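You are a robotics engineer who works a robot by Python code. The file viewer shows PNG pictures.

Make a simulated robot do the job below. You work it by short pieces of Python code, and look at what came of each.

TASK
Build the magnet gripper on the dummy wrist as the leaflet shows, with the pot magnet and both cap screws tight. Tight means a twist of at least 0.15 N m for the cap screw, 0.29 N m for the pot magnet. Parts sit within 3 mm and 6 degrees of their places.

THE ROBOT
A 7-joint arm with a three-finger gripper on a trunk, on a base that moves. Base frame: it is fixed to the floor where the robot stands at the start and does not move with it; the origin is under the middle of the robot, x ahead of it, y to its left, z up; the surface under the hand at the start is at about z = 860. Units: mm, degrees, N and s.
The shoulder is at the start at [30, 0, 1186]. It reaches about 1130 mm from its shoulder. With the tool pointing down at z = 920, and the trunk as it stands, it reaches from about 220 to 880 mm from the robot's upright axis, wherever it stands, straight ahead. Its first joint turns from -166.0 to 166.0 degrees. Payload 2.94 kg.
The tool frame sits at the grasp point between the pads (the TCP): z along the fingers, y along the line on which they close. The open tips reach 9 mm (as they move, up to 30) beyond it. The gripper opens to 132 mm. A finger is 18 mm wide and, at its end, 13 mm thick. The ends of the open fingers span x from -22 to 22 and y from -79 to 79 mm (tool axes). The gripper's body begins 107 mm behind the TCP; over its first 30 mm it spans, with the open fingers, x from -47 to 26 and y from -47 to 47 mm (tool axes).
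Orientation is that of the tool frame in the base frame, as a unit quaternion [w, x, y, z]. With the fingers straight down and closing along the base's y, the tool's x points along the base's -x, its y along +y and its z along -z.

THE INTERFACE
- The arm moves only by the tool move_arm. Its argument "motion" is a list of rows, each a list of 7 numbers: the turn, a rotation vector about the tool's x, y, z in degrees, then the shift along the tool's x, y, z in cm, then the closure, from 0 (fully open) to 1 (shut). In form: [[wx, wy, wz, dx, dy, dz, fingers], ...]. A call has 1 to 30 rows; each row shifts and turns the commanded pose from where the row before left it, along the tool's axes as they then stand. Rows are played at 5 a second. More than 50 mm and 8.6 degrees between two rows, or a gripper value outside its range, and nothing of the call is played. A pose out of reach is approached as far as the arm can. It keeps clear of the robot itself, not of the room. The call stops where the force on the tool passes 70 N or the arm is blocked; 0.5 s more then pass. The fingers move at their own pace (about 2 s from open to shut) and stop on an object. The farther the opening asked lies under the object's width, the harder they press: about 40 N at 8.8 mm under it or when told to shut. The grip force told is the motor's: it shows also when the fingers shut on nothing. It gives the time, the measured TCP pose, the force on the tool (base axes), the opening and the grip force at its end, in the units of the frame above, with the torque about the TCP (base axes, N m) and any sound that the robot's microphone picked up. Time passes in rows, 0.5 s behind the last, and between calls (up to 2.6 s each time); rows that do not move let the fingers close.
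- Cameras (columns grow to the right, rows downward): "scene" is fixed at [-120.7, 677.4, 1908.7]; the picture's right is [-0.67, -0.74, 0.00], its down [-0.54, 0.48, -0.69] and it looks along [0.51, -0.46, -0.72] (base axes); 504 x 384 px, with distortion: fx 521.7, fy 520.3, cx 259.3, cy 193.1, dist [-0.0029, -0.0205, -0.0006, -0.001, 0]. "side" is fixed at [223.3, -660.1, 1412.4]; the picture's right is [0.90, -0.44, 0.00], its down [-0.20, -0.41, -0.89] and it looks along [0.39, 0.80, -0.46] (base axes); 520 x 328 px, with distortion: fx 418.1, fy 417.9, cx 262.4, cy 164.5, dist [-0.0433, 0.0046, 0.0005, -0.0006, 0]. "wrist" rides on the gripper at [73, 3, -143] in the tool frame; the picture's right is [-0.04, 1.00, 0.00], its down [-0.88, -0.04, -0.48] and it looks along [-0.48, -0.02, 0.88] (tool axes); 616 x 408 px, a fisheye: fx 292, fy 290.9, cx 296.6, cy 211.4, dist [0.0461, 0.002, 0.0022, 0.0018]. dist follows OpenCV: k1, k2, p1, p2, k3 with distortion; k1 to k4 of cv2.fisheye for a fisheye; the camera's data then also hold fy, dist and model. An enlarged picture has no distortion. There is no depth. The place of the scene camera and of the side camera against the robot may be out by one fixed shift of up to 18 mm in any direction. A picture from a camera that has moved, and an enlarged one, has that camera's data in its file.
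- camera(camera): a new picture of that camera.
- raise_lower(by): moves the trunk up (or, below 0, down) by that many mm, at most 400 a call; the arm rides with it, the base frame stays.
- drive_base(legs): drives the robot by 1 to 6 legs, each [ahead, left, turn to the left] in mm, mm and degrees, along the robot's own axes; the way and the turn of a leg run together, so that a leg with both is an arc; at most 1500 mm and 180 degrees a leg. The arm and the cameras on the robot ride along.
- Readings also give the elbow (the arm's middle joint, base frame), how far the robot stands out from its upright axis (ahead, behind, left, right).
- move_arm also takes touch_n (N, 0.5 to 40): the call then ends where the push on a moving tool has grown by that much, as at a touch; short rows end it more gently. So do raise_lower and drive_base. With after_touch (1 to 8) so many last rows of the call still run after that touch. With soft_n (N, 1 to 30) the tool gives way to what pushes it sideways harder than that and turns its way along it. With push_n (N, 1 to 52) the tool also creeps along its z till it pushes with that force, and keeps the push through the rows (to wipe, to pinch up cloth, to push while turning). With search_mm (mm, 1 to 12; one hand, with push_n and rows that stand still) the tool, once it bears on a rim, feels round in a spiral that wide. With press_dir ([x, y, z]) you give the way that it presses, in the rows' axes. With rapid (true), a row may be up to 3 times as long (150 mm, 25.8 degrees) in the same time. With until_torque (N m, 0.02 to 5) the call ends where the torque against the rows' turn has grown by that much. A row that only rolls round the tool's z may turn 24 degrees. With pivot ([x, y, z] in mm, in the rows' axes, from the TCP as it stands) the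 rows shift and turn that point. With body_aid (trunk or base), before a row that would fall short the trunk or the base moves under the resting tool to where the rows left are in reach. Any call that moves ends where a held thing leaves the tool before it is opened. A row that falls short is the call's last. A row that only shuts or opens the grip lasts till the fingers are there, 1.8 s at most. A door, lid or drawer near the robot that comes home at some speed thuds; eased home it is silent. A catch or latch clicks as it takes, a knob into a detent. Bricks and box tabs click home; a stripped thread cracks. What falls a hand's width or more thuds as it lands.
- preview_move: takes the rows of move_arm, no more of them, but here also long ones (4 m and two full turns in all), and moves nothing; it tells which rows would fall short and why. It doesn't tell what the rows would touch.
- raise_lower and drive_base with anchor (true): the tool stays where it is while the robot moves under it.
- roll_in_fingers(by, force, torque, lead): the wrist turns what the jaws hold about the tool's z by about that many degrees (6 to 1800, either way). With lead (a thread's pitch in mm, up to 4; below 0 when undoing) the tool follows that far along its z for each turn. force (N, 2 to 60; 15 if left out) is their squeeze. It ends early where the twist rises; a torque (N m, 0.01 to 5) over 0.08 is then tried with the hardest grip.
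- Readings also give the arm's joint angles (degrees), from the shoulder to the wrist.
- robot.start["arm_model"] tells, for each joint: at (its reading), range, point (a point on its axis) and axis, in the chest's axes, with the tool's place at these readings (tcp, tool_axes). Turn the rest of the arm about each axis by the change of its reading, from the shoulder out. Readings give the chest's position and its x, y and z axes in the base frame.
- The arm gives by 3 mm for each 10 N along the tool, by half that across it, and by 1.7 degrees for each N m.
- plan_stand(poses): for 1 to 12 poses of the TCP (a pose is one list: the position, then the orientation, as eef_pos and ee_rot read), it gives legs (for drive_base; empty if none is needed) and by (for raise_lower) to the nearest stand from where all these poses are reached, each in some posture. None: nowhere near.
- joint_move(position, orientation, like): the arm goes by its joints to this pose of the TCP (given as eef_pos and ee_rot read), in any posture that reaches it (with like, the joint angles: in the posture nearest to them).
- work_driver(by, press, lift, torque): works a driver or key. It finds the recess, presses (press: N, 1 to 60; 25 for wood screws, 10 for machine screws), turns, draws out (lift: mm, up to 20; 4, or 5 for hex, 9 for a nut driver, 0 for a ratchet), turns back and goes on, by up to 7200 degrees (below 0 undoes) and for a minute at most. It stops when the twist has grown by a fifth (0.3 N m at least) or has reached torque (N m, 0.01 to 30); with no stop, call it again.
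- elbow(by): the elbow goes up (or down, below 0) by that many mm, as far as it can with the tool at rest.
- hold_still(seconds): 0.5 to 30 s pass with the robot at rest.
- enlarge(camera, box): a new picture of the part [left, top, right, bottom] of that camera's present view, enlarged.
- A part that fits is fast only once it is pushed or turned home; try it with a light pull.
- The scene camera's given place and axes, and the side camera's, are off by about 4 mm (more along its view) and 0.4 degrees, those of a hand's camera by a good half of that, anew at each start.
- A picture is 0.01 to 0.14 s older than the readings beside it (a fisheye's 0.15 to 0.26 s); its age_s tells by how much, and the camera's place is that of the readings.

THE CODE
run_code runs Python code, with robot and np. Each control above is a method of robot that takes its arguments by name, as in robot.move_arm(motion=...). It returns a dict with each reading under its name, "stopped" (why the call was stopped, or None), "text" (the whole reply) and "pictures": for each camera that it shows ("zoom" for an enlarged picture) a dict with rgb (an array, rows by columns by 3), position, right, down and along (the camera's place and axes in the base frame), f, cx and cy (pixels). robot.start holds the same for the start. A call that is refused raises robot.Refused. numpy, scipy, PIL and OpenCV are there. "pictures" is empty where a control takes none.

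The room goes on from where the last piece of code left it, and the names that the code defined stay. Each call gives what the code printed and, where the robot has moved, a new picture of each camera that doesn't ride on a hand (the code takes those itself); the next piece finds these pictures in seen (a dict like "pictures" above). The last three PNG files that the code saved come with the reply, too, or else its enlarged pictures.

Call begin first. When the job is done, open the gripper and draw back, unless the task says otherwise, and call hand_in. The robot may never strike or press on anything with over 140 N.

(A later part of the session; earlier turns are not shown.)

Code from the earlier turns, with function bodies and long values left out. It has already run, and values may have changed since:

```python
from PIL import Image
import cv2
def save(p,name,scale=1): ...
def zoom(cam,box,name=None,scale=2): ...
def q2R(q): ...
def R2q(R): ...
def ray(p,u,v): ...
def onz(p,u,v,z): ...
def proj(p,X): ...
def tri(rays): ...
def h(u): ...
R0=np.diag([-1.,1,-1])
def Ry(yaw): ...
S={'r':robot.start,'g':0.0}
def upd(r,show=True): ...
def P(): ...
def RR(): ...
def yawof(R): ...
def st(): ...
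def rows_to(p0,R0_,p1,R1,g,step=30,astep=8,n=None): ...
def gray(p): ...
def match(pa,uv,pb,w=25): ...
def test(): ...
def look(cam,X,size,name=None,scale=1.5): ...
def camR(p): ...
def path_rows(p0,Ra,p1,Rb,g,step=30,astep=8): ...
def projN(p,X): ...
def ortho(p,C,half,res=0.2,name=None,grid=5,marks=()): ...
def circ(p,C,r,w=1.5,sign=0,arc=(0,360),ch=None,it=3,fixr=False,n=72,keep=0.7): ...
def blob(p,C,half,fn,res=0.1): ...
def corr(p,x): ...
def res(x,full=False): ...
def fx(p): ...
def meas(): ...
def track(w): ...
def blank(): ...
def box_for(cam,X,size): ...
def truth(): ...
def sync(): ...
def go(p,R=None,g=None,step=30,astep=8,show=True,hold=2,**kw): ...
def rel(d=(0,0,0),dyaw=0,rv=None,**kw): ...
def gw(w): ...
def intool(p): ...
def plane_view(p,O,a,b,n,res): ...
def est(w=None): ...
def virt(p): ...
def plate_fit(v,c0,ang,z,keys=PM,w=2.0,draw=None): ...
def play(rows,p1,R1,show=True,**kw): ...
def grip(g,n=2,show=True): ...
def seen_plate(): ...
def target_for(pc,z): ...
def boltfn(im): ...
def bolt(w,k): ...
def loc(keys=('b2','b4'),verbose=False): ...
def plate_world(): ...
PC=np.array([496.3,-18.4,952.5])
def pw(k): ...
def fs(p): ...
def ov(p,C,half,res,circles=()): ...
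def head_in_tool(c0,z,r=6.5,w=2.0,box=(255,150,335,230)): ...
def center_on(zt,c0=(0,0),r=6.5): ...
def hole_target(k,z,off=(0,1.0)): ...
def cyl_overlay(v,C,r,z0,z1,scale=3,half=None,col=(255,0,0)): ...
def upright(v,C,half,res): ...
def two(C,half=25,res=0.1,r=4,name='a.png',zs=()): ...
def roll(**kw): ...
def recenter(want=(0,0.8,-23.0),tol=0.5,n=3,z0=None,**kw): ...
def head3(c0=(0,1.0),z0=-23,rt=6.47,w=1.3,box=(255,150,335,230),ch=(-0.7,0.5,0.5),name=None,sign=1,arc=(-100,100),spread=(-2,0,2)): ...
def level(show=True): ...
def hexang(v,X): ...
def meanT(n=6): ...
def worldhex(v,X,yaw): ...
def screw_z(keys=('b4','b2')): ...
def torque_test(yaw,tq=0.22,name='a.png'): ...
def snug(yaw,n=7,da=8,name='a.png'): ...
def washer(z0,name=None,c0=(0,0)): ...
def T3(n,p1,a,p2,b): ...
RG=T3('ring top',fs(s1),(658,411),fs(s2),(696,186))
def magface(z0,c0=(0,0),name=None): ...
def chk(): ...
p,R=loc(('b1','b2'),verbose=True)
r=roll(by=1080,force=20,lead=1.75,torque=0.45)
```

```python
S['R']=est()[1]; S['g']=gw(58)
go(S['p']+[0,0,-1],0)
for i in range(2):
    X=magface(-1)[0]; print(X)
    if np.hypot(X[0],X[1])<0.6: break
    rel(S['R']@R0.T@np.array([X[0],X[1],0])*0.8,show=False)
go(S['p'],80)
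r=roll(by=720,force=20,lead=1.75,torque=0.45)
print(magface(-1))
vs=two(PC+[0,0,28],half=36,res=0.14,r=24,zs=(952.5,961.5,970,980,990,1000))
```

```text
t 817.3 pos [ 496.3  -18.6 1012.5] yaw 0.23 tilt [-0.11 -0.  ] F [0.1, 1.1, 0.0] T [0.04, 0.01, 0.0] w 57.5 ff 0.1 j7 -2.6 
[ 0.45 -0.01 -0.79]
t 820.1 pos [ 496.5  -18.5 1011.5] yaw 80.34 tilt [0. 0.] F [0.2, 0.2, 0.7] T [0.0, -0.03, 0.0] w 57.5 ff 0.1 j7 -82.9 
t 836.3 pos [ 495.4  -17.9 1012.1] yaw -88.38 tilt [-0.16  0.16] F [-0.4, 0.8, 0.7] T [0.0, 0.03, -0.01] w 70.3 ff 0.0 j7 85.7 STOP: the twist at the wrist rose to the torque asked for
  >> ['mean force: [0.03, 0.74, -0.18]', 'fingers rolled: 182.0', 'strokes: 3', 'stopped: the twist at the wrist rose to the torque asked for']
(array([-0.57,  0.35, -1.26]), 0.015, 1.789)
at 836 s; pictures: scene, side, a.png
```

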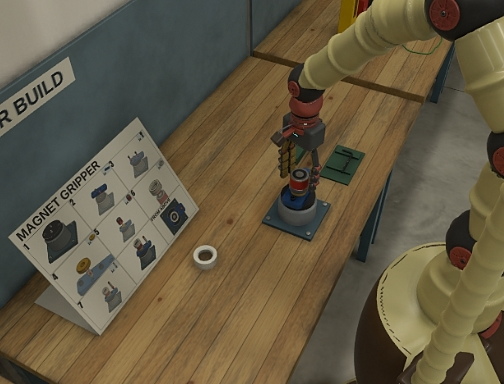

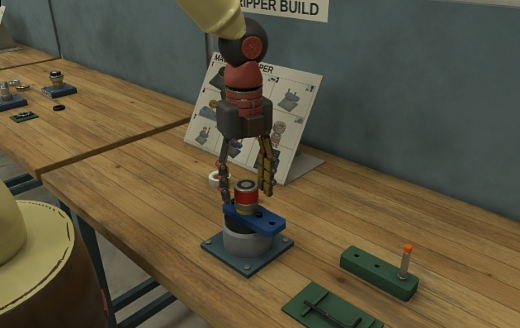

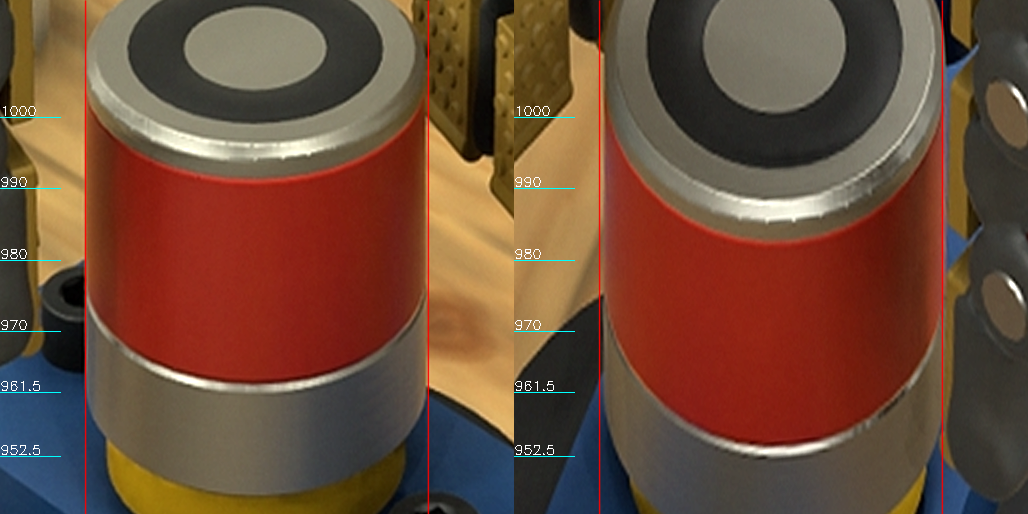

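```python
S['R']=est()[1]; S['g']=gw(56)
go(S['p'],-20)
for i in range(2):
    X=magface(-1)[0]; print(X)
    if np.hypot(X[0],X[1]+0.2)<0.5: break
    rel(S['R']@R0.T@np.array([X[0],X[1]+0.2,0])*0.8,show=False)
grip(gw(50),2); grip(1.0,4); print(meanT(3))
for i in range(25):
    r=rel(dyaw=-1.0,hold=0,show=False); Tq,F=meanT(2); print(i,'yaw %.1f'%yawof(RR()),'T now',r['torque'][2],'held',Tq,F,r['grip_width'])
    if Tq[2]>0.47: break
blank()
```

```text
t 838.7 pos [ 495.5  -18.1 1012.3] yaw -20.04 tilt [ 0.07 -0.25] F [0.5, 0.5, 0.3] T [0.01, 0.0, 0.0] w 55.5 ff 0.1 j7 17.8 
[ 1.02  0.5  -2.  ]
[-0.49 -0.3  -2.2 ]
t 841.1 pos [ 495.5  -18.9 1012.9] yaw -19.92 tilt [0.27 0.19] F [-0.5, 0.5, 0.7] T [-0.01, 0.02, -0.02] w 50.6 ff 0.1 j7 17.5 
t 842.7 pos [ 496.1  -18.9 1012.5] yaw -19.92 tilt [-0.02 -0.11] F [1.4, 2.1, 0.2] T [0.07, 0.02, 0.03] w 47.5 ff 38.4 j7 17.6 
(array([ 0.03, -0.01,  0.01]), array([ 1.57,  2.6 , -0.09]))
0 yaw -20.4 T now 0.51 held [ 0.   -0.05  0.43] [ 1.03 -1.98  1.16] 47.5
1 yaw -21.1 T now 0.7 held [ 0.05 -0.01  0.54] [1.65 1.33 0.05] 47.5
at 847 s; pictures: scene, side
```

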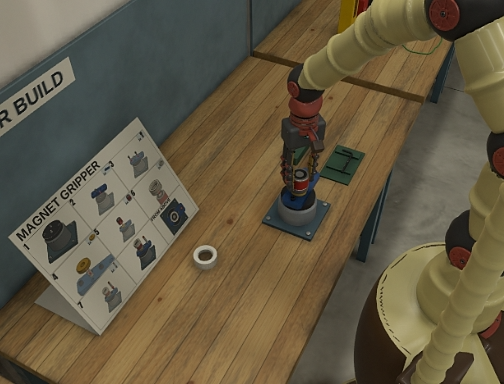

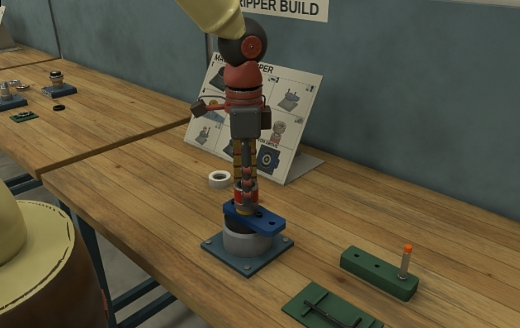

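```python
grip(gw(62),3); S['p']=est()[0]; S['R']=est()[1]
rel((0,0,60),step=10)
go([520,150,1070],20,g=gw(85),step=20)
go([539,255,985],20,step=20); level()
v=fx(look('wrist',RG,95)); print(est()[0])
o=circ(v,RG,30,3,sign=-1,ch=[0,0,1],arc=(-70,110)); print(o)
Image.fromarray(ov(v,RG,42,0.12,[(o[0],o[1])])).save('a.png')
zoom('side',[262,115,302,152],'b.png',1.6)
zoom('scene',[140,172,195,245],'c.png',1.8);
```

```text
t 849.1 pos [ 497.4  -18.4 1011.6] yaw -22.26 tilt [ 0.07 -0.25] F [-1.0, -0.1, 1.3] T [0.0, 0.0, 0.03] w 61.5 ff 0.1 j7 20.0 
t 850.8 pos [ 496.9  -16.  1073.6] yaw -22.26 tilt [ 0.07 -0.25] F [0.0, 0.2, 0.5] T [-0.01, 0.0, -0.01] w 61.5 ff 0.1 j7 20.2 
t 853.3 pos [ 519.5  151.2 1069.8] yaw 20.39 tilt [ 0.02 -0.11] F [-0.2, -0.6, 0.1] T [-0.01, 0.0, -0.01] w 84.4 ff 0.0 j7 -3.3 
t 855.3 pos [535.7 255.8 987. ] yaw 20.17 tilt [ 0.02 -0.11] F [0.5, 0.9, -0.2] T [0.0, -0.01, -0.02] w 84.4 ff 0.1 j7 6.6 
t 855.9 pos [536.9 255.4 987.2] yaw 20.17 tilt [-0.09 -0.13] F [0.1, -1.0, -0.8] T [-0.02, 0.0, -0.01] w 84.4 ff 0.1 j7 6.4 
[536.93 254.91 987.32]
(array([540.73, 253.4 , 882.61]), 29.005825153016342, 0.003332155791472502, 72)
at 856 s; pictures: scene, side, a.png, b.png, c.png
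```

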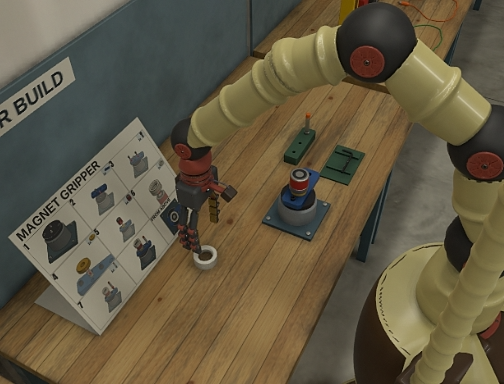

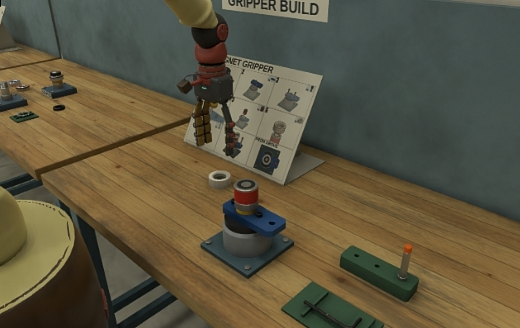

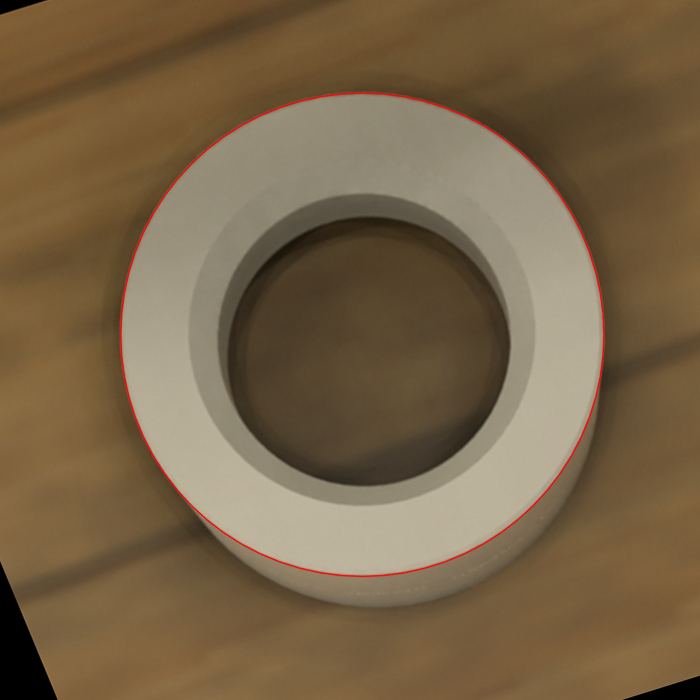

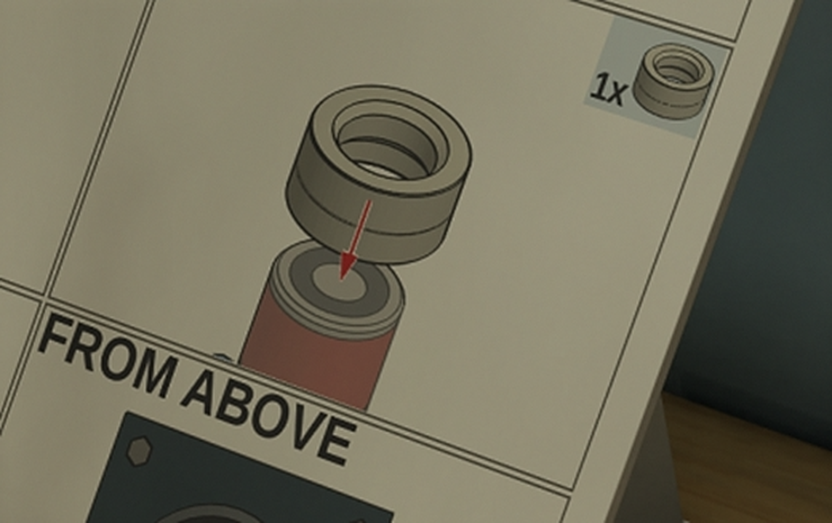

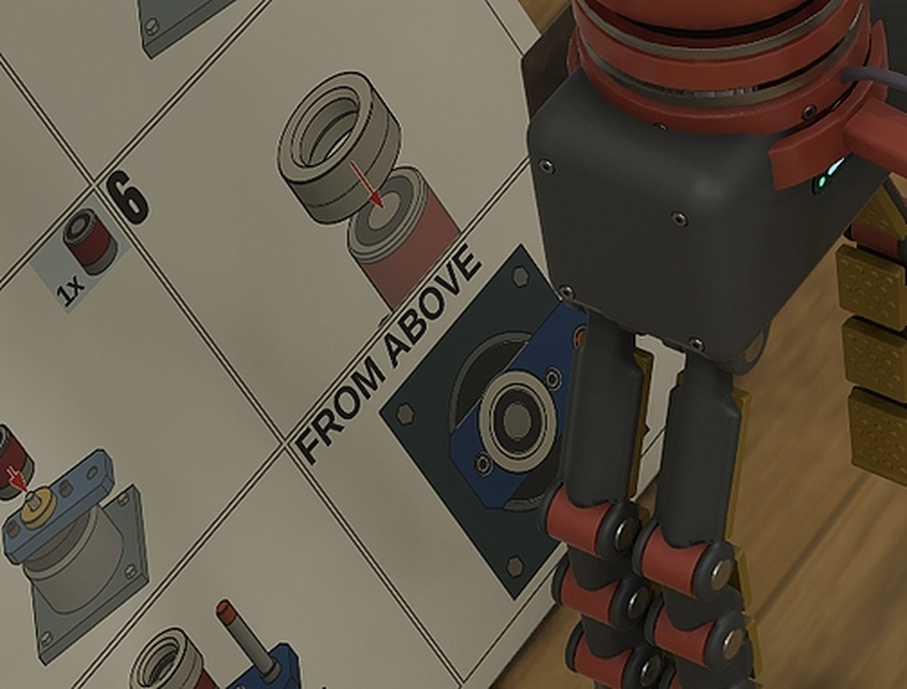

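```python
def ringface(z0,c0=(0,0),name=None):
    vv=virt(zoom('wrist',(225,120,370,265)))
    o=circ(vv,[c0[0],c0[1],z0],29.0,3.0,sign=-1,ch=[0.3,0.3,0.4] if S.get('ringblue') else [0,0,1],arc=(-65,65)); 
    o=circ(vv,o[0],o[1],0.6,sign=-1,ch=[0.3,0.3,0.4] if S.get('ringblue') else [0,0,1],arc=(-75,75))
    X=vv['position']+(o[0]-vv['position'])*29.0/o[1]
    if name: Image.fromarray(ov(vv,[0,0,z0],40,0.125,[(o[0],o[1]),([0,0,z0],0.3)])).save(name)
    return X,round(o[2],3)
go([541,253.4,918],20,g=gw(72),step=10)
X=ringface(-35); print(X)
rel(S['R']@R0.T@np.array([X[0][0],X[0][1],X[0][2]+9]),step=6)
X=ringface(-9); print(X)
if np.hypot(*X[0][:2])>0.8: rel(S['R']@R0.T@np.array([X[0][0],X[0][1],0])*0.8); print(ringface(-9))
grip(gw(61),2); r=grip(gw(50),4); print(r.get('mean force'),ringface(-9))
r=rel((0,0,7),step=2); print(r.get('mean force'),ringface(-9))
r=upd(robot.hold_still(seconds=2)); print(r.get('mean force'),ringface(-9,name='a.png'))
look('side',S['p']+[0,0,-20],110,'b.png',1.3);
```

```text
t 857.8 pos [540.  253.8 918.4] yaw 20.28 tilt [-0.02  0.11] F [-0.4, 1.0, -0.6] T [0.02, 0.02, -0.01] w 71.7 ff 0.0 j7 6.0 
(array([  1.72,   0.2 , -36.22]), 0.032)
t 859.3 pos [541.8 254.7 892. ] yaw 20.28 tilt [-0.02  0.11] F [0.2, 0.3, -0.1] T [-0.02, 0.01, -0.01] w 71.7 ff 0.1 j7 5.9 
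(array([ 0.72,  0.72, -9.05]), 0.033)
t 860.0 pos [541.8 254.7 892.1] yaw 20.28 tilt [-0.02  0.11] F [-0.7, 0.3, 0.1] T [0.02, 0.01, 0.03] w 71.7 ff 0.0 j7 5.9 
(array([ 0.39,  0.77, -9.6 ]), 0.025)
t 861.2 pos [542.4 254.1 891.1] yaw 20.28 tilt [-0.13  0.09] F [-0.1, -0.7, 0.7] T [-0.01, -0.02, 0.0] w 60.3 ff 0.0 j7 6.0 
t 862.8 pos [542.7 254.3 891.4] yaw 20.17 tilt [-0.13  0.09] F [-0.2, 0.5, 1.1] T [0.02, -0.01, 0.01] w 56.7 ff 25.8 j7 6.0 
[0.08, 0.25, 0.28] (array([-0.25, -0.46, -9.28]), 0.036)
t 864.1 pos [542.3 254.9 897.4] yaw 20.17 tilt [-0.13  0.09] F [-0.1, 0.0, -0.6] T [-0.02, 0.01, 0.02] w 56.7 ff 26.3 j7 6.0 
[-0.1, -0.06, -0.8] (array([  0.25,  -0.52, -10.  ]), 0.034)
t 866.1 pos [542.2 254.8 897.3] yaw 20.17 tilt [-0.13  0.09] F [-0.2, 0.1, 0.1] T [0.01, -0.02, 0.01] w 56.7 ff 25.8 j7 6.0 
[-0.19, 0.18, -0.42] (array([  0.28,  -0.52, -10.05]), 0.035)
at 866 s; pictures: scene, side, a.png, b.png
```

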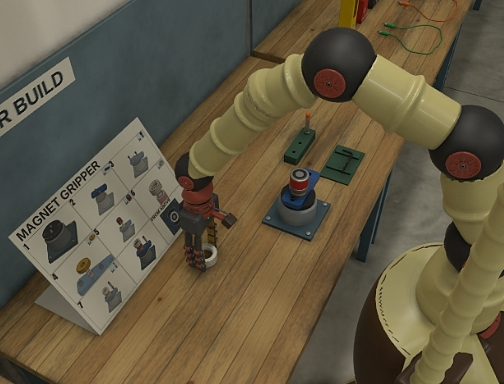

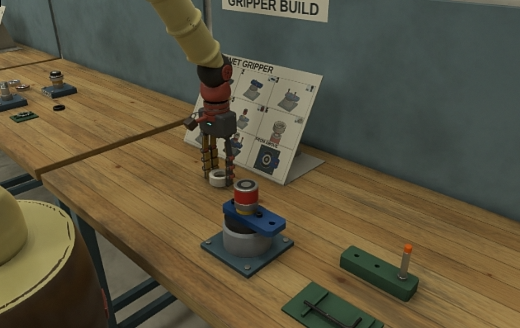

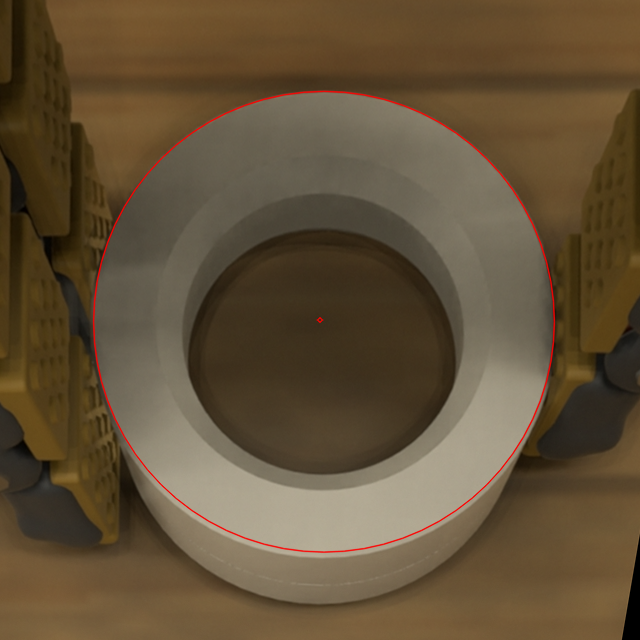

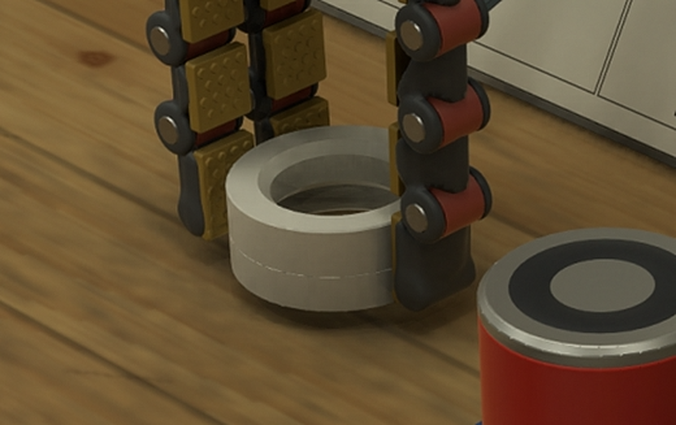

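```python
go([535,240,990],step=10)
go([515,130,1080],0,step=10,astep=4)
r=go([496.8,-18.2,1080],-69.75,step=10,astep=4); assert r['grip_width']>55
level()
p,R=loc(verbose=True); t=np.array([496.4,-18.4,1048])-S['R']@R0.T@np.array([0,-0.45,0])
rel(t-p,step=5)
p,R=loc(verbose=True); print(p,t,np.degrees(R[:2,2]))
vs=two(PC+[0,0,62],half=40,res=0.16,r=29,zs=(1000,1010,1020,1030,1040))
vv=virt(zoom('wrist',(225,120,370,265))); zt=1009.7-p[2]
o=circ(vv,[0,0,zt],10.03,3.0,sign=-1,arc=(-100,100)); print(o)
Image.fromarray(ov(vv,[0,0,zt],45,0.14,[(o[0],o[1]),([0,0,zt],0.3)])).save('b.png')
```

```text
t 868.7 pos [533.6 238.2 990. ] yaw 20.17 tilt [-0.13  0.09] F [-0.1, -0.1, 0.1] T [0.02, -0.01, 0.0] w 56.7 ff 25.7 j7 5.0 
t 872.3 pos [ 516.7  131.4 1079.2] yaw 0.34 tilt [0.23 0.12] F [0.8, -0.5, -0.1] T [0.01, 0.01, -0.01] w 56.7 ff 26.2 j7 14.6 
t 876.5 pos [ 496.4  -17.4 1079.7] yaw -69.64 tilt [ 0.09 -0.07] F [-0.3, 0.4, -0.2] T [-0.02, 0.0, 0.01] w 56.7 ff 26.0 j7 67.3 
t 877.2 pos [ 496.7  -17.9 1079.4] yaw -69.64 tilt [-0.28  0.2 ] F [-1.1, -0.4, -0.2] T [0.02, -0.01, -0.05] w 56.7 ff 25.8 j7 66.8 
   bolts r [np.float64(5.48), np.float64(5.36)] scale 1.0017 dyaw -0.00 shift [1.28 0.19 0.6 ]
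t 879.1 pos [ 495.4  -19.5 1047.3] yaw -69.64 tilt [-0.28  0.2 ] F [-0.2, 0.4, -0.3] T [-0.01, 0.0, 0.0] w 56.7 ff 26.0 j7 66.7 
   bolts r [np.float64(5.49), np.float64(5.32)] scale 1.0019 dyaw -0.05 shift [1.17 0.23 0.62]
[ 496.    -19.11 1047.51] [ 496.82  -18.24 1048.  ] [-0.36  0.23]
(array([ -0.05,   1.03, -37.81]), 10.047988814355813, 0.005505450816390756, 72)
at 879 s; pictures: scene, side, a.png, b.png
```

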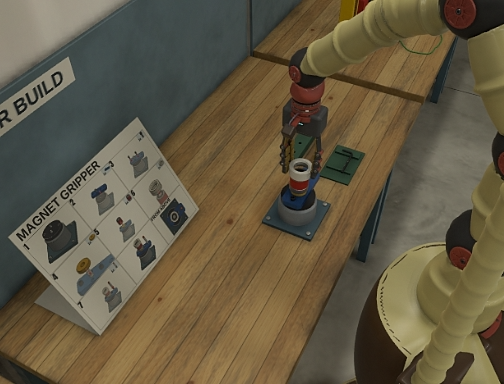

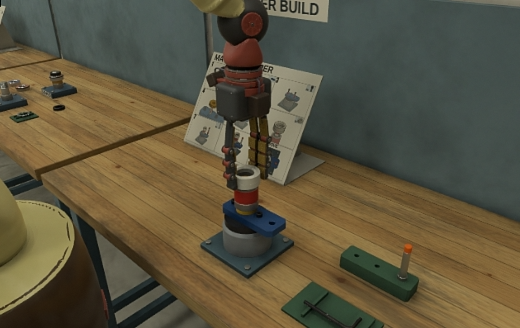

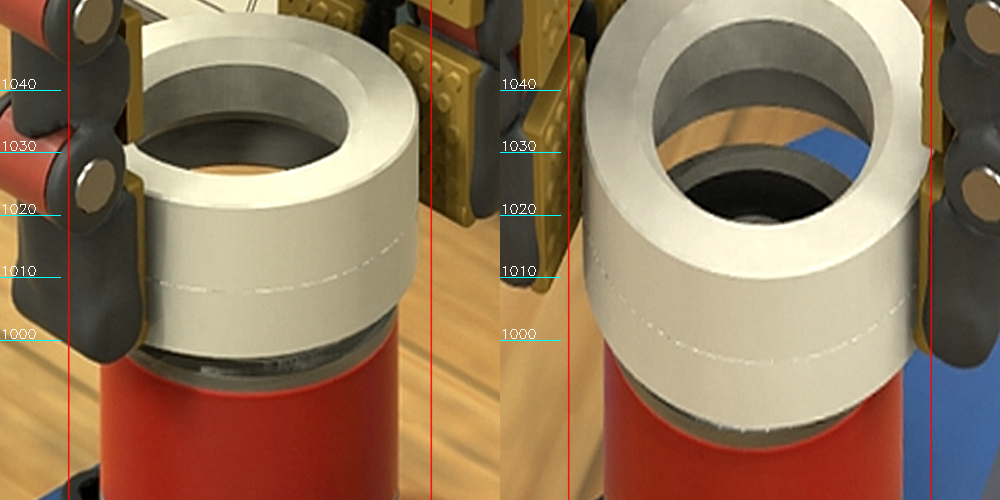

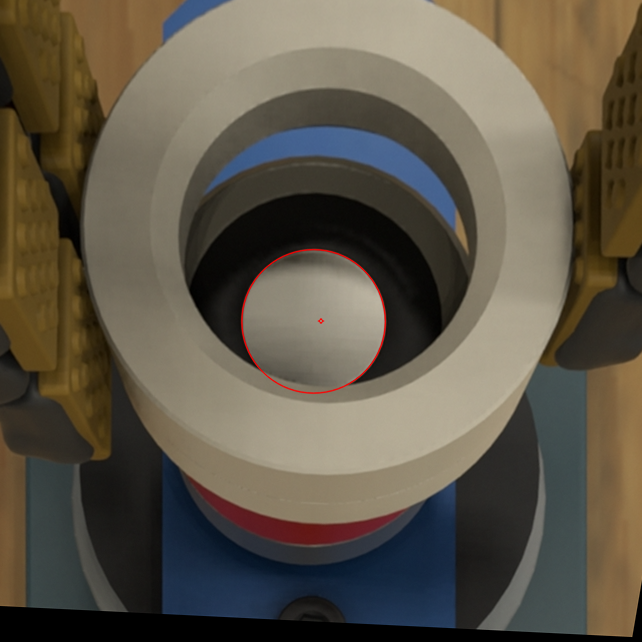

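```python
def magthru():
    p,R=loc(); vv=virt(zoom('wrist',(225,120,370,265))); zt=1009.7-p[2]
    o=circ(vv,[0,0,zt],10.03,3.0,sign=-1,arc=(-100,100)); return o[0],round(o[1],2),round(o[2],3),p
for i in range(3):
    if i==0: rel((1.7,0.3,-1.5))
    m=magthru(); print(m); d=np.array([m[0][0]-0.0,m[0][1]+0.6,0])
    if np.linalg.norm(d)<0.6: break
    rel(S['R']@R0.T@d*0.7)
r=rel((0,0,-18),step=1,touch_n=8)
r=upd(robot.hold_still(seconds=0.6)); print(r.get('mean force'),r['torque'])
print(magthru())
vs=two(PC+[0,0,55],half=40,res=0.16,r=29,zs=(990,1000,1010,1020,1030))
```

```text
t 879.8 pos [ 498.3  -19.3 1046.3] yaw -69.64 tilt [-0.28  0.2 ] F [-0.1, 0.9, -0.4] T [0.01, -0.02, -0.02] w 56.7 ff 26.0 j7 66.8 
(array([ -0.86,  -0.33, -36.31]), 10.05, 0.003, array([ 497.5 ,  -19.44, 1046.01]))
t 880.5 pos [ 497.5  -18.3 1047. ] yaw -69.64 tilt [-0.28  0.2 ] F [-0.1, 1.1, -0.7] T [0.06, -0.02, 0.01] w 56.7 ff 26.1 j7 66.9 
(array([ -0.78,  -0.64, -36.3 ]), 10.05, 0.0, array([ 497.69,  -18.82, 1046.  ]))
t 881.2 pos [ 497.9  -18.2 1047.5] yaw -69.64 tilt [-0.28  0.2 ] F [0.2, -0.4, -0.9] T [0.01, 0.03, 0.01] w 56.7 ff 26.2 j7 66.9 
(array([  0.09,  -0.66, -36.92]), 10.07, 0.002, array([ 497.47,  -18.1 , 1046.62]))
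t 885.5 pos [ 497.2  -18.6 1033.5] yaw -69.64 tilt [-0.16 -0.03] F [-2.1, -4.1, 2.2] T [0.02, -0.04, 0.03] w 56.7 ff 26.0 j7 67.0 STOP: stopped in row 18: the force on the tool changed by as much as was asked; the commanded pose now lies on the row's line, as far along as the tool got
  >> ['heard: snap', "stopped in row 18: the force on the tool changed by as much as was asked; the commanded pose now lies on the row's line, as far along as the tool got"]
t 886.1 pos [ 497.1  -18.6 1033.5] yaw -69.64 tilt [-0.16 -0.03] F [-0.3, -5.2, 1.1] T [0.02, -0.08, 0.0] w 56.7 ff 25.9 j7 67.1 
[-1.06, -4.6, 2.25] [0.02, -0.08, 0.0]
(array([ -0.88,  -0.45, -21.94]), 10.04, 0.001, array([ 497.37,  -19.38, 1031.64]))
at 886 s; pictures: scene, side, a.png
```

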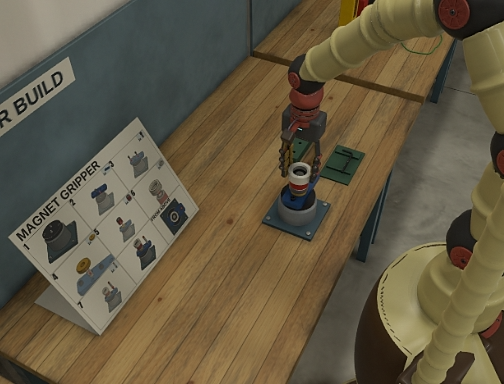

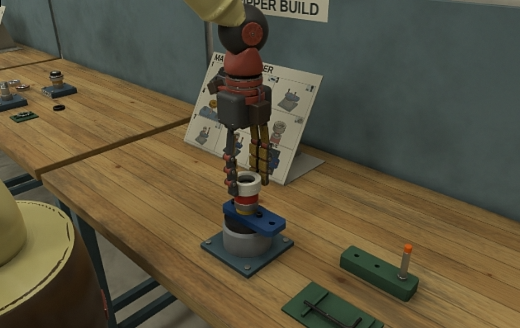

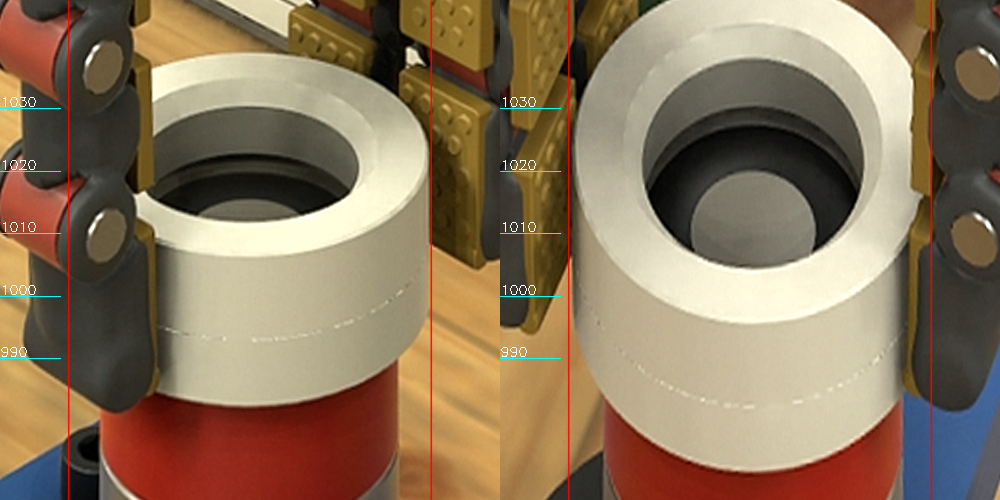

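```python
r=rel((-0.1,-0.6,-4),step=1); print(r.get('mean force'),magthru())
r=rel((0,0,4.5),step=1); print(r.get('mean force'))
r=rel((0,0,1.5),step=1); print('pull',r.get('mean force'),magthru())
r=rel((0,0,-3),step=1); print(r.get('mean force'))
grip(gw(70),3)
rel((0,0,55),step=8)
vs=two(PC+[0,0,55],half=40,res=0.16,r=29,zs=(990,1000,1010,1020,1030))
```

```text
t 887.6 pos [ 497.1  -18.6 1033.5] yaw -69.64 tilt [-0.16 -0.03] F [-0.4, -2.4, 11.0] T [0.01, 0.04, 0.02] w 56.7 ff 26.1 j7 67.0 
[-0.7, -3.64, 10.95] (array([ -0.83,  -0.43, -21.99]), 10.05, 0.005, array([ 497.42,  -19.36, 1031.69]))
t 889.1 pos [ 497.1  -18.5 1033.5] yaw -69.64 tilt [-0.25  0.04] F [0.3, -3.2, -0.9] T [0.02, -0.04, 0.03] w 56.7 ff 25.6 j7 67.0 
[0.62, -2.54, -1.22]
t 890.0 pos [ 497.1  -18.5 1033.5] yaw -69.64 tilt [-0.16 -0.03] F [2.8, -2.0, -7.0] T [0.01, -0.09, 0.02] w 56.7 ff 26.4 j7 66.9 
pull [2.59, -2.21, -6.66] (array([ -0.67,  -0.44, -22.32]), 10.07, 0.0, array([ 497.39,  -19.4 , 1032.02]))
t 891.1 pos [ 497.1  -18.6 1033.5] yaw -69.64 tilt [-0.09  0.07] F [3.0, -1.2, -0.7] T [0.06, 0.0, 0.03] w 56.7 ff 25.4 j7 66.8 
[3.34, -0.44, -0.76]
t 892.3 pos [ 496.4  -19.1 1031.7] yaw -69.64 tilt [-0.16 -0.03] F [-0.7, 0.5, -1.0] T [-0.01, 0.01, 0.0] w 70.2 ff 0.1 j7 66.8 
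t 894.2 pos [ 497.2  -19.5 1083.9] yaw -69.54 tilt [-0.16 -0.03] F [-0.1, 0.0, -1.2] T [-0.01, 0.0, 0.02] w 70.2 ff 0.0 j7 66.9
at 894 s; pictures: scene, side, a.png
```

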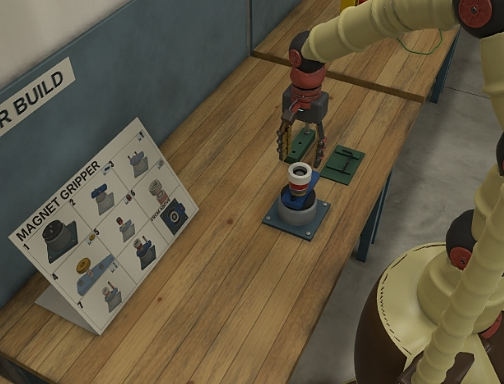

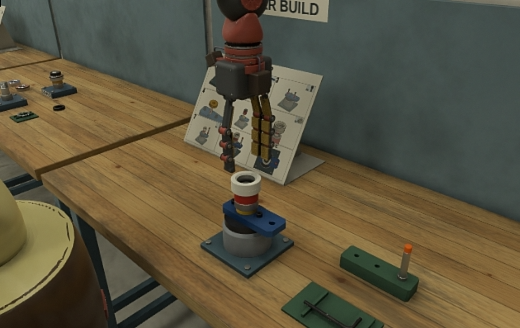

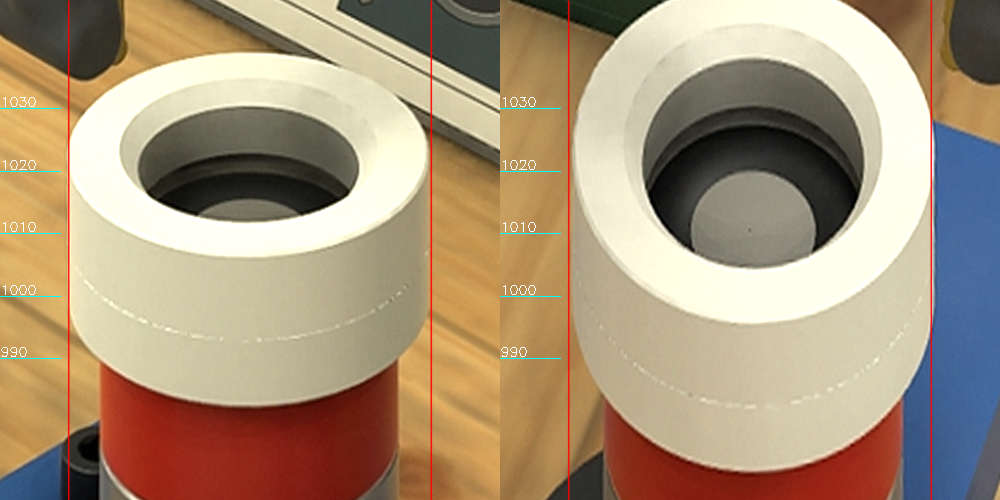

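```python
S['p']=est()[0]; S['R']=est()[1]
go([600,-150,1085],-69.75,g=gw(30),step=20)
go([692,-253,1020],-69.75,step=15); level()
s1=fs(look('side',[692,-253,920],100)); s2=fs(look('scene',[692,-253,920],130))
v=fx(look('wrist',[692,-253,925],70,'b.png',1))
Image.fromarray(np.hstack([cv2.resize(s1['rgb'],None,fx=1.3,fy=1.3),cv2.resize(s2['rgb'][28:355],None,fx=1.3,fy=1.3)])).save('a.png')
print(est()[0]); zoom('scene',[126,228,160,262],'c.png',1.3)
zoom('scene',[96,256,130,312],'c.png',1.5);
```

```text
t 897.4 pos [ 599.  -150.6 1085.6] yaw -70.05 tilt [-0.31  0.36] F [0.0, 0.0, 1.1] T [0.0, 0.03, -0.01] w 30.3 ff 0.0 j7 54.7 
t 900.3 pos [ 691.  -254.4 1020.8] yaw -70.05 tilt [-0.31  0.36] F [0.3, 0.7, -0.2] T [0.0, 0.05, -0.01] w 30.3 ff 0.1 j7 48.6 
t 900.9 pos [ 693.  -253.8 1018.5] yaw -70.05 tilt [0.16 0.03] F [-0.6, 0.2, -1.0] T [0.02, 0.01, -0.02] w 30.3 ff 0.0 j7 48.8 
[ 692.15 -254.11 1018.53]
at 901 s; pictures: scene, side, b.png, a.png, c.png
```

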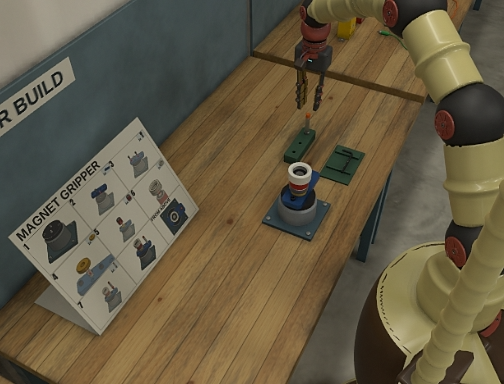

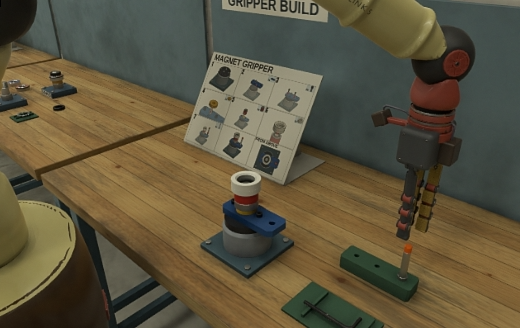

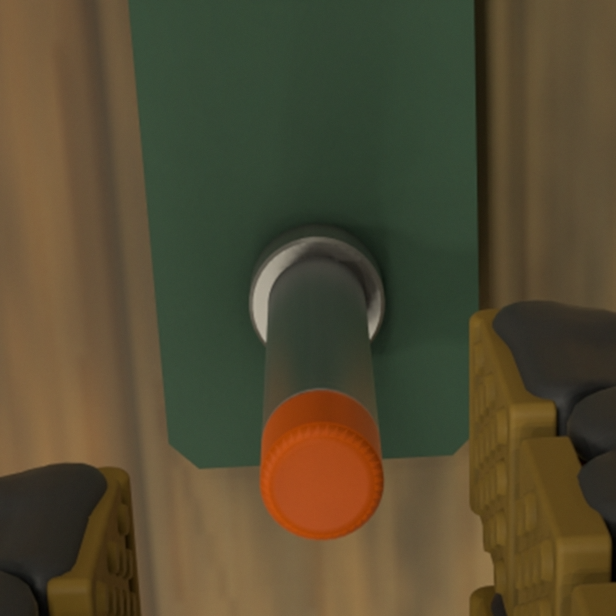

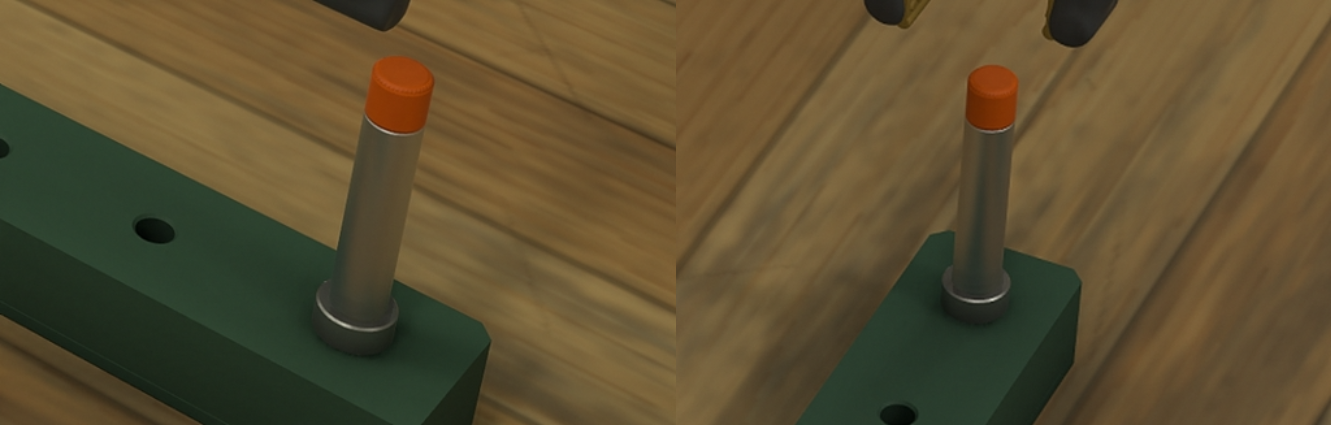

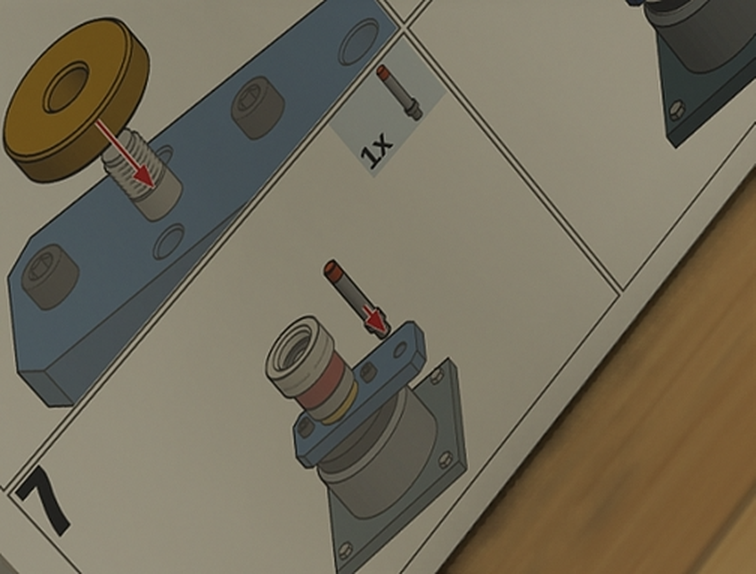

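```python
SX,e_=tri([ray(s1,404/1.3,72/1.3),ray(s2,(993-676)/1.3,79/1.3+28),ray(v,322,484)]); print(SX,e_)
o=circ(v,SX,7,1.5,sign=-1,ch=[1,-0.5,-0.5],arc=(-165,25)); print(o)
SR=o[1]
def senstop(z0,c0=(0,1),name=None,box=(255,140,340,260)):
    vv=virt(zoom('wrist',box))
    o=circ(vv,[c0[0],c0[1],z0],SR,2.5,sign=-1,ch=[1,-1,0],arc=(-90,90)); o=circ(vv,o[0],o[1],0.6,sign=-1,ch=[1,-1,0],arc=(-90,90))
    X=vv['position']+(o[0]-vv['position'])*SR/o[1]
    if name: Image.fromarray(ov(vv,[0,0,z0],25,0.1,[(o[0],o[1]),([0,0,z0],0.3)])).save(name)
    return o[0],X,round(o[2],3)
t=o[0]-S['R']@R0.T@np.array([0,1.0,0]); t[2]=SX[2]+36
S['p']=est()[0]
go(t,-69.75,g=gw(26),step=8)
zt=SX[2]-est()[0][2]; print(senstop(zt,name='a.png'))
```

```text
[ 694.15 -256.93  960.85] [0.3867425177454316, 0.6817736211406153, 0.6193306011830971]
(array([ 693.95, -257.41,  960.85]), 6.403021254887817, 0.017667055706892754, 72)
t 902.0 pos [ 694.2 -255.8  998.3] yaw -69.48 tilt [ 0.09 -0.07] F [-0.4, 0.6, 0.2] T [-0.02, 0.01, 0.01] w 25.9 ff 0.0 j7 48.3 
(array([  1.76,   0.06, -37.58]), array([  2.23,   0.05, -38.72]), 0.016)
at 902 s; pictures: scene, side, a.png
```

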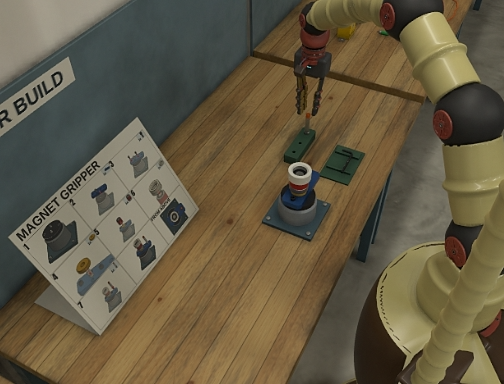

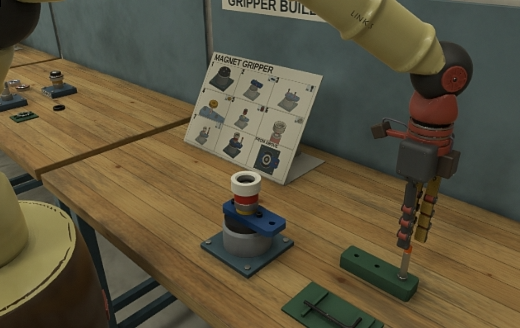

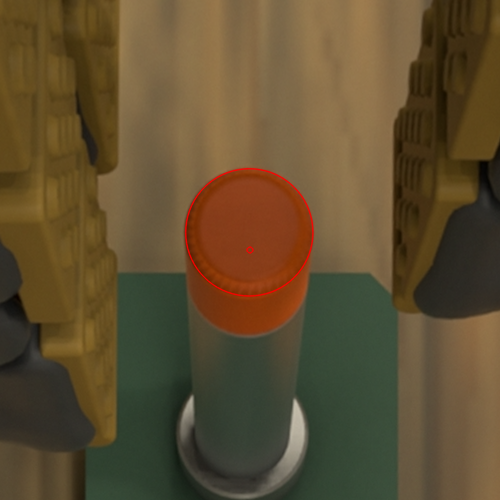

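```python
rel(S['R']@R0.T@np.array([1.7,-0.9,-20]),step=5)
a=senstop(SX[2]-est()[0][2]); print(a)
rel(S['R']@R0.T@np.array([a[0][0]*0.7,(a[0][1]-1)*0.7,0])+[0,0,SX[2]-8-est()[0][2]],g=gw(22),step=5)
zt=SX[2]-est()[0][2]; a=senstop(zt,box=(255,170,340,280)); print(a)
if np.hypot(a[0][0],a[0][1]-1)>0.8:
    rel(S['R']@R0.T@np.array([a[0][0]*0.7,(a[0][1]-1)*0.7,0])); print(senstop(zt,box=(255,170,340,280)))
grip(gw(14),2); r=grip(gw(3),4); print(r.get('mean force'))
r=rel((0,0,6),step=1.5); print(r.get('mean force'))
r=rel((0,0,26),step=3); print(r.get('mean force'))
look('side',S['p']+[0,0,-40],110,'a.png',1.3);look('scene',S['p']+[0,0,-40],120,'b.png',1.3); look('wrist',S['p']+[0,0,-20],70,'c.png',1);
```

```text
t 903.9 pos [ 692.6 -258.   979.1] yaw -69.48 tilt [ 0.09 -0.07] F [-0.2, 0.9, -0.3] T [-0.01, -0.02, 0.0] w 25.9 ff 0.1 j7 48.1 
(array([ -0.73,   1.52, -16.93]), array([ -0.03,   1.51, -18.48]), 0.017)
t 905.4 pos [ 692.9 -257.3  954.5] yaw -69.48 tilt [0. 0.] F [0.3, -0.1, 0.1] T [0.0, -0.03, 0.01] w 22.1 ff 0.0 j7 48.2 
(array([1.31, 1.24, 6.22]), array([1.7 , 1.23, 5.49]), 0.018)
t 906.4 pos [ 693.2 -257.6  954.6] yaw -69.48 tilt [0. 0.] F [-0.3, -0.2, -0.2] T [0.02, 0.0, -0.01] w 22.1 ff 0.0 j7 48.1 
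(array([1.46, 1.23, 6.22]), array([2.44, 1.21, 4.42]), 0.018)
t 907.4 pos [ 693.4 -257.7  954.6] yaw -69.48 tilt [0. 0.] F [-0.2, -0.1, -0.2] T [0.01, 0.0, 0.01] w 14.0 ff 0.1 j7 48.1 
t 909.2 pos [ 693.3 -257.2  954.5] yaw -69.48 tilt [0.07 0.09] F [0.3, -0.8, 1.1] T [0.05, -0.08, -0.03] w 12.3 ff 33.2 j7 48.0 
[0.63, 0.34, 0.28]
t 910.5 pos [ 692.6 -257.5  960.2] yaw -69.48 tilt [0.26 0.38] F [3.0, 1.0, -1.8] T [0.16, -0.24, 0.02] w 12.3 ff 33.0 j7 47.6 
[2.41, 1.79, -1.55]
t 913.0 pos [ 691.7 -259.4  985.9] yaw -69.48 tilt [0.07 0.09] F [-0.3, -1.0, -0.9] T [0.0, 0.01, 0.0] w 12.3 ff 32.7 j7 47.9 
[0.12, 0.03, -0.44]
at 913 s; pictures: scene, side, a.png, b.png, c.png
```

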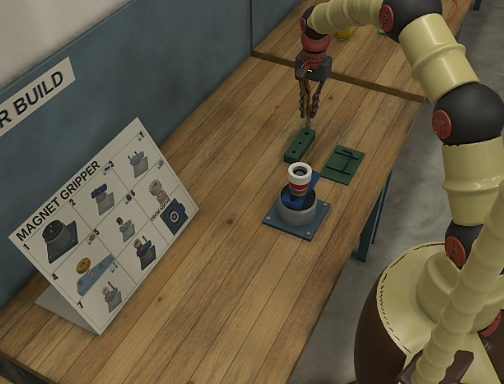

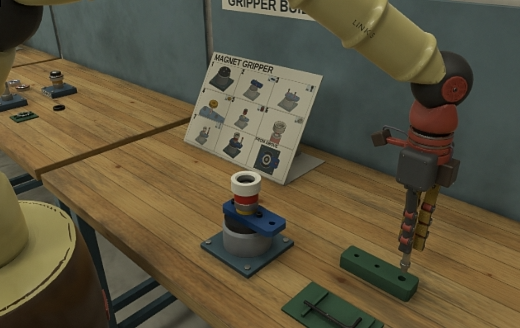

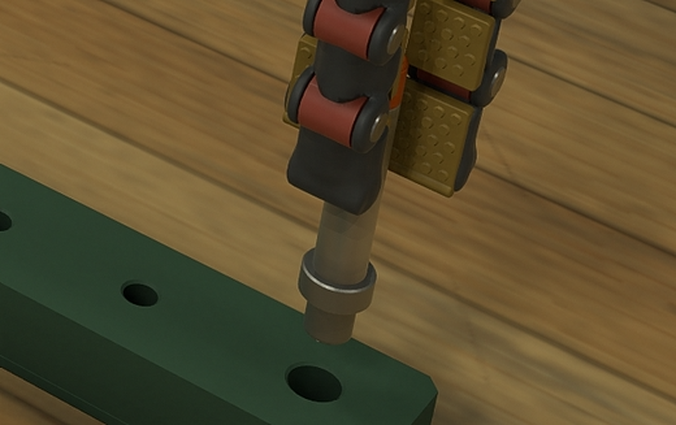

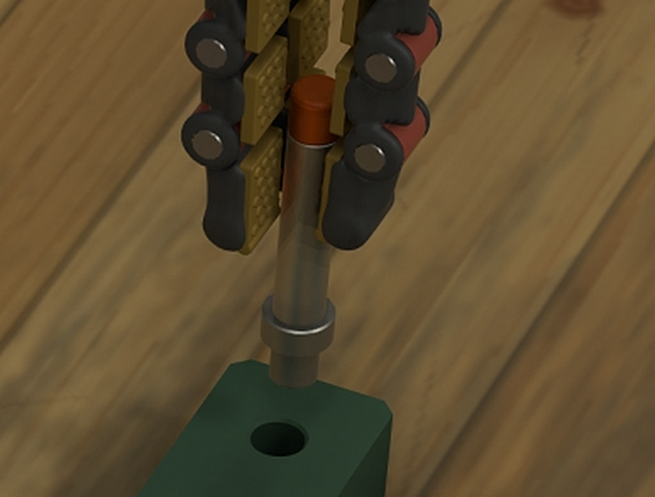

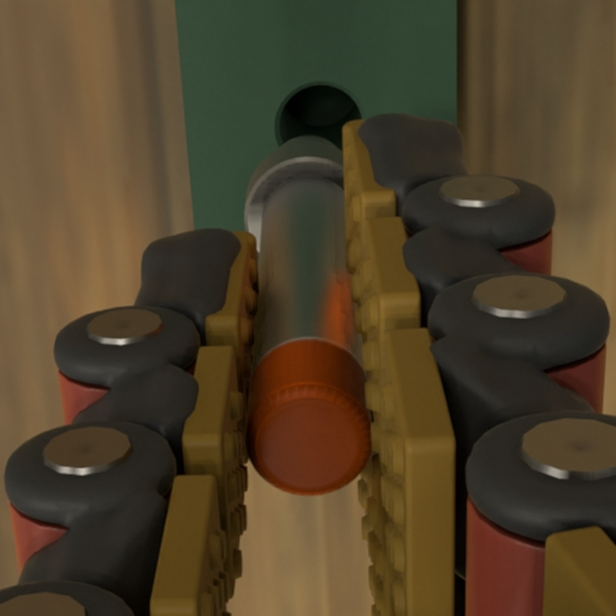

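```python
rel((0,0,80),step=10)
r=go(hole_target('h3',1062),-69.75,step=10); assert r['grip_width']>10
p,R=loc(verbose=True); print(p)
t=hole_target('h3',1039,off=(0.8,1.0)); rel(t-p,step=5)
p,R=loc(verbose=True); print(p,t,np.degrees(R[:2,2]))
vs=two(pw('h3')+[0,0,28],half=40,res=0.12,r=6,zs=(952.5,960,970,980,990,1000)); print([n for v,n in vs])
```

```text
t 915.3 pos [ 693.8 -257.9 1065.4] yaw -69.48 tilt [0.07 0.09] F [-0.2, 0.3, -0.4] T [-0.02, 0.04, 0.01] w 12.3 ff 32.6 j7 48.1 
t 921.6 pos [ 519.   -82.  1062.5] yaw -69.48 tilt [0. 0.] F [0.3, 0.8, 0.0] T [0.01, 0.01, -0.02] w 12.3 ff 32.9 j7 59.7 
   bolts r [np.float64(5.45), np.float64(5.33)] scale 1.0030 dyaw 0.04 shift [ 0.52 -0.4   0.99]
[ 518.49  -82.1  1061.58]
t 923.1 pos [ 517.8  -82.6 1040.7] yaw -69.48 tilt [0. 0.] F [-0.2, 0.5, -0.1] T [-0.02, 0.0, 0.0] w 12.3 ff 32.9 j7 59.7 
   bolts r [np.float64(5.48), np.float64(5.38)] scale 0.9973 dyaw 0.08 shift [-0.48 -0.43 -0.83]
[ 518.09  -83.14 1040.01] [ 518.62  -81.79 1039.  ] [-0.03 -0.04]
[array([ 0.89, -0.46,  0.  ]), array([-0.76, -0.65,  0.  ])]
at 923 s; pictures: scene, side, a.png
```

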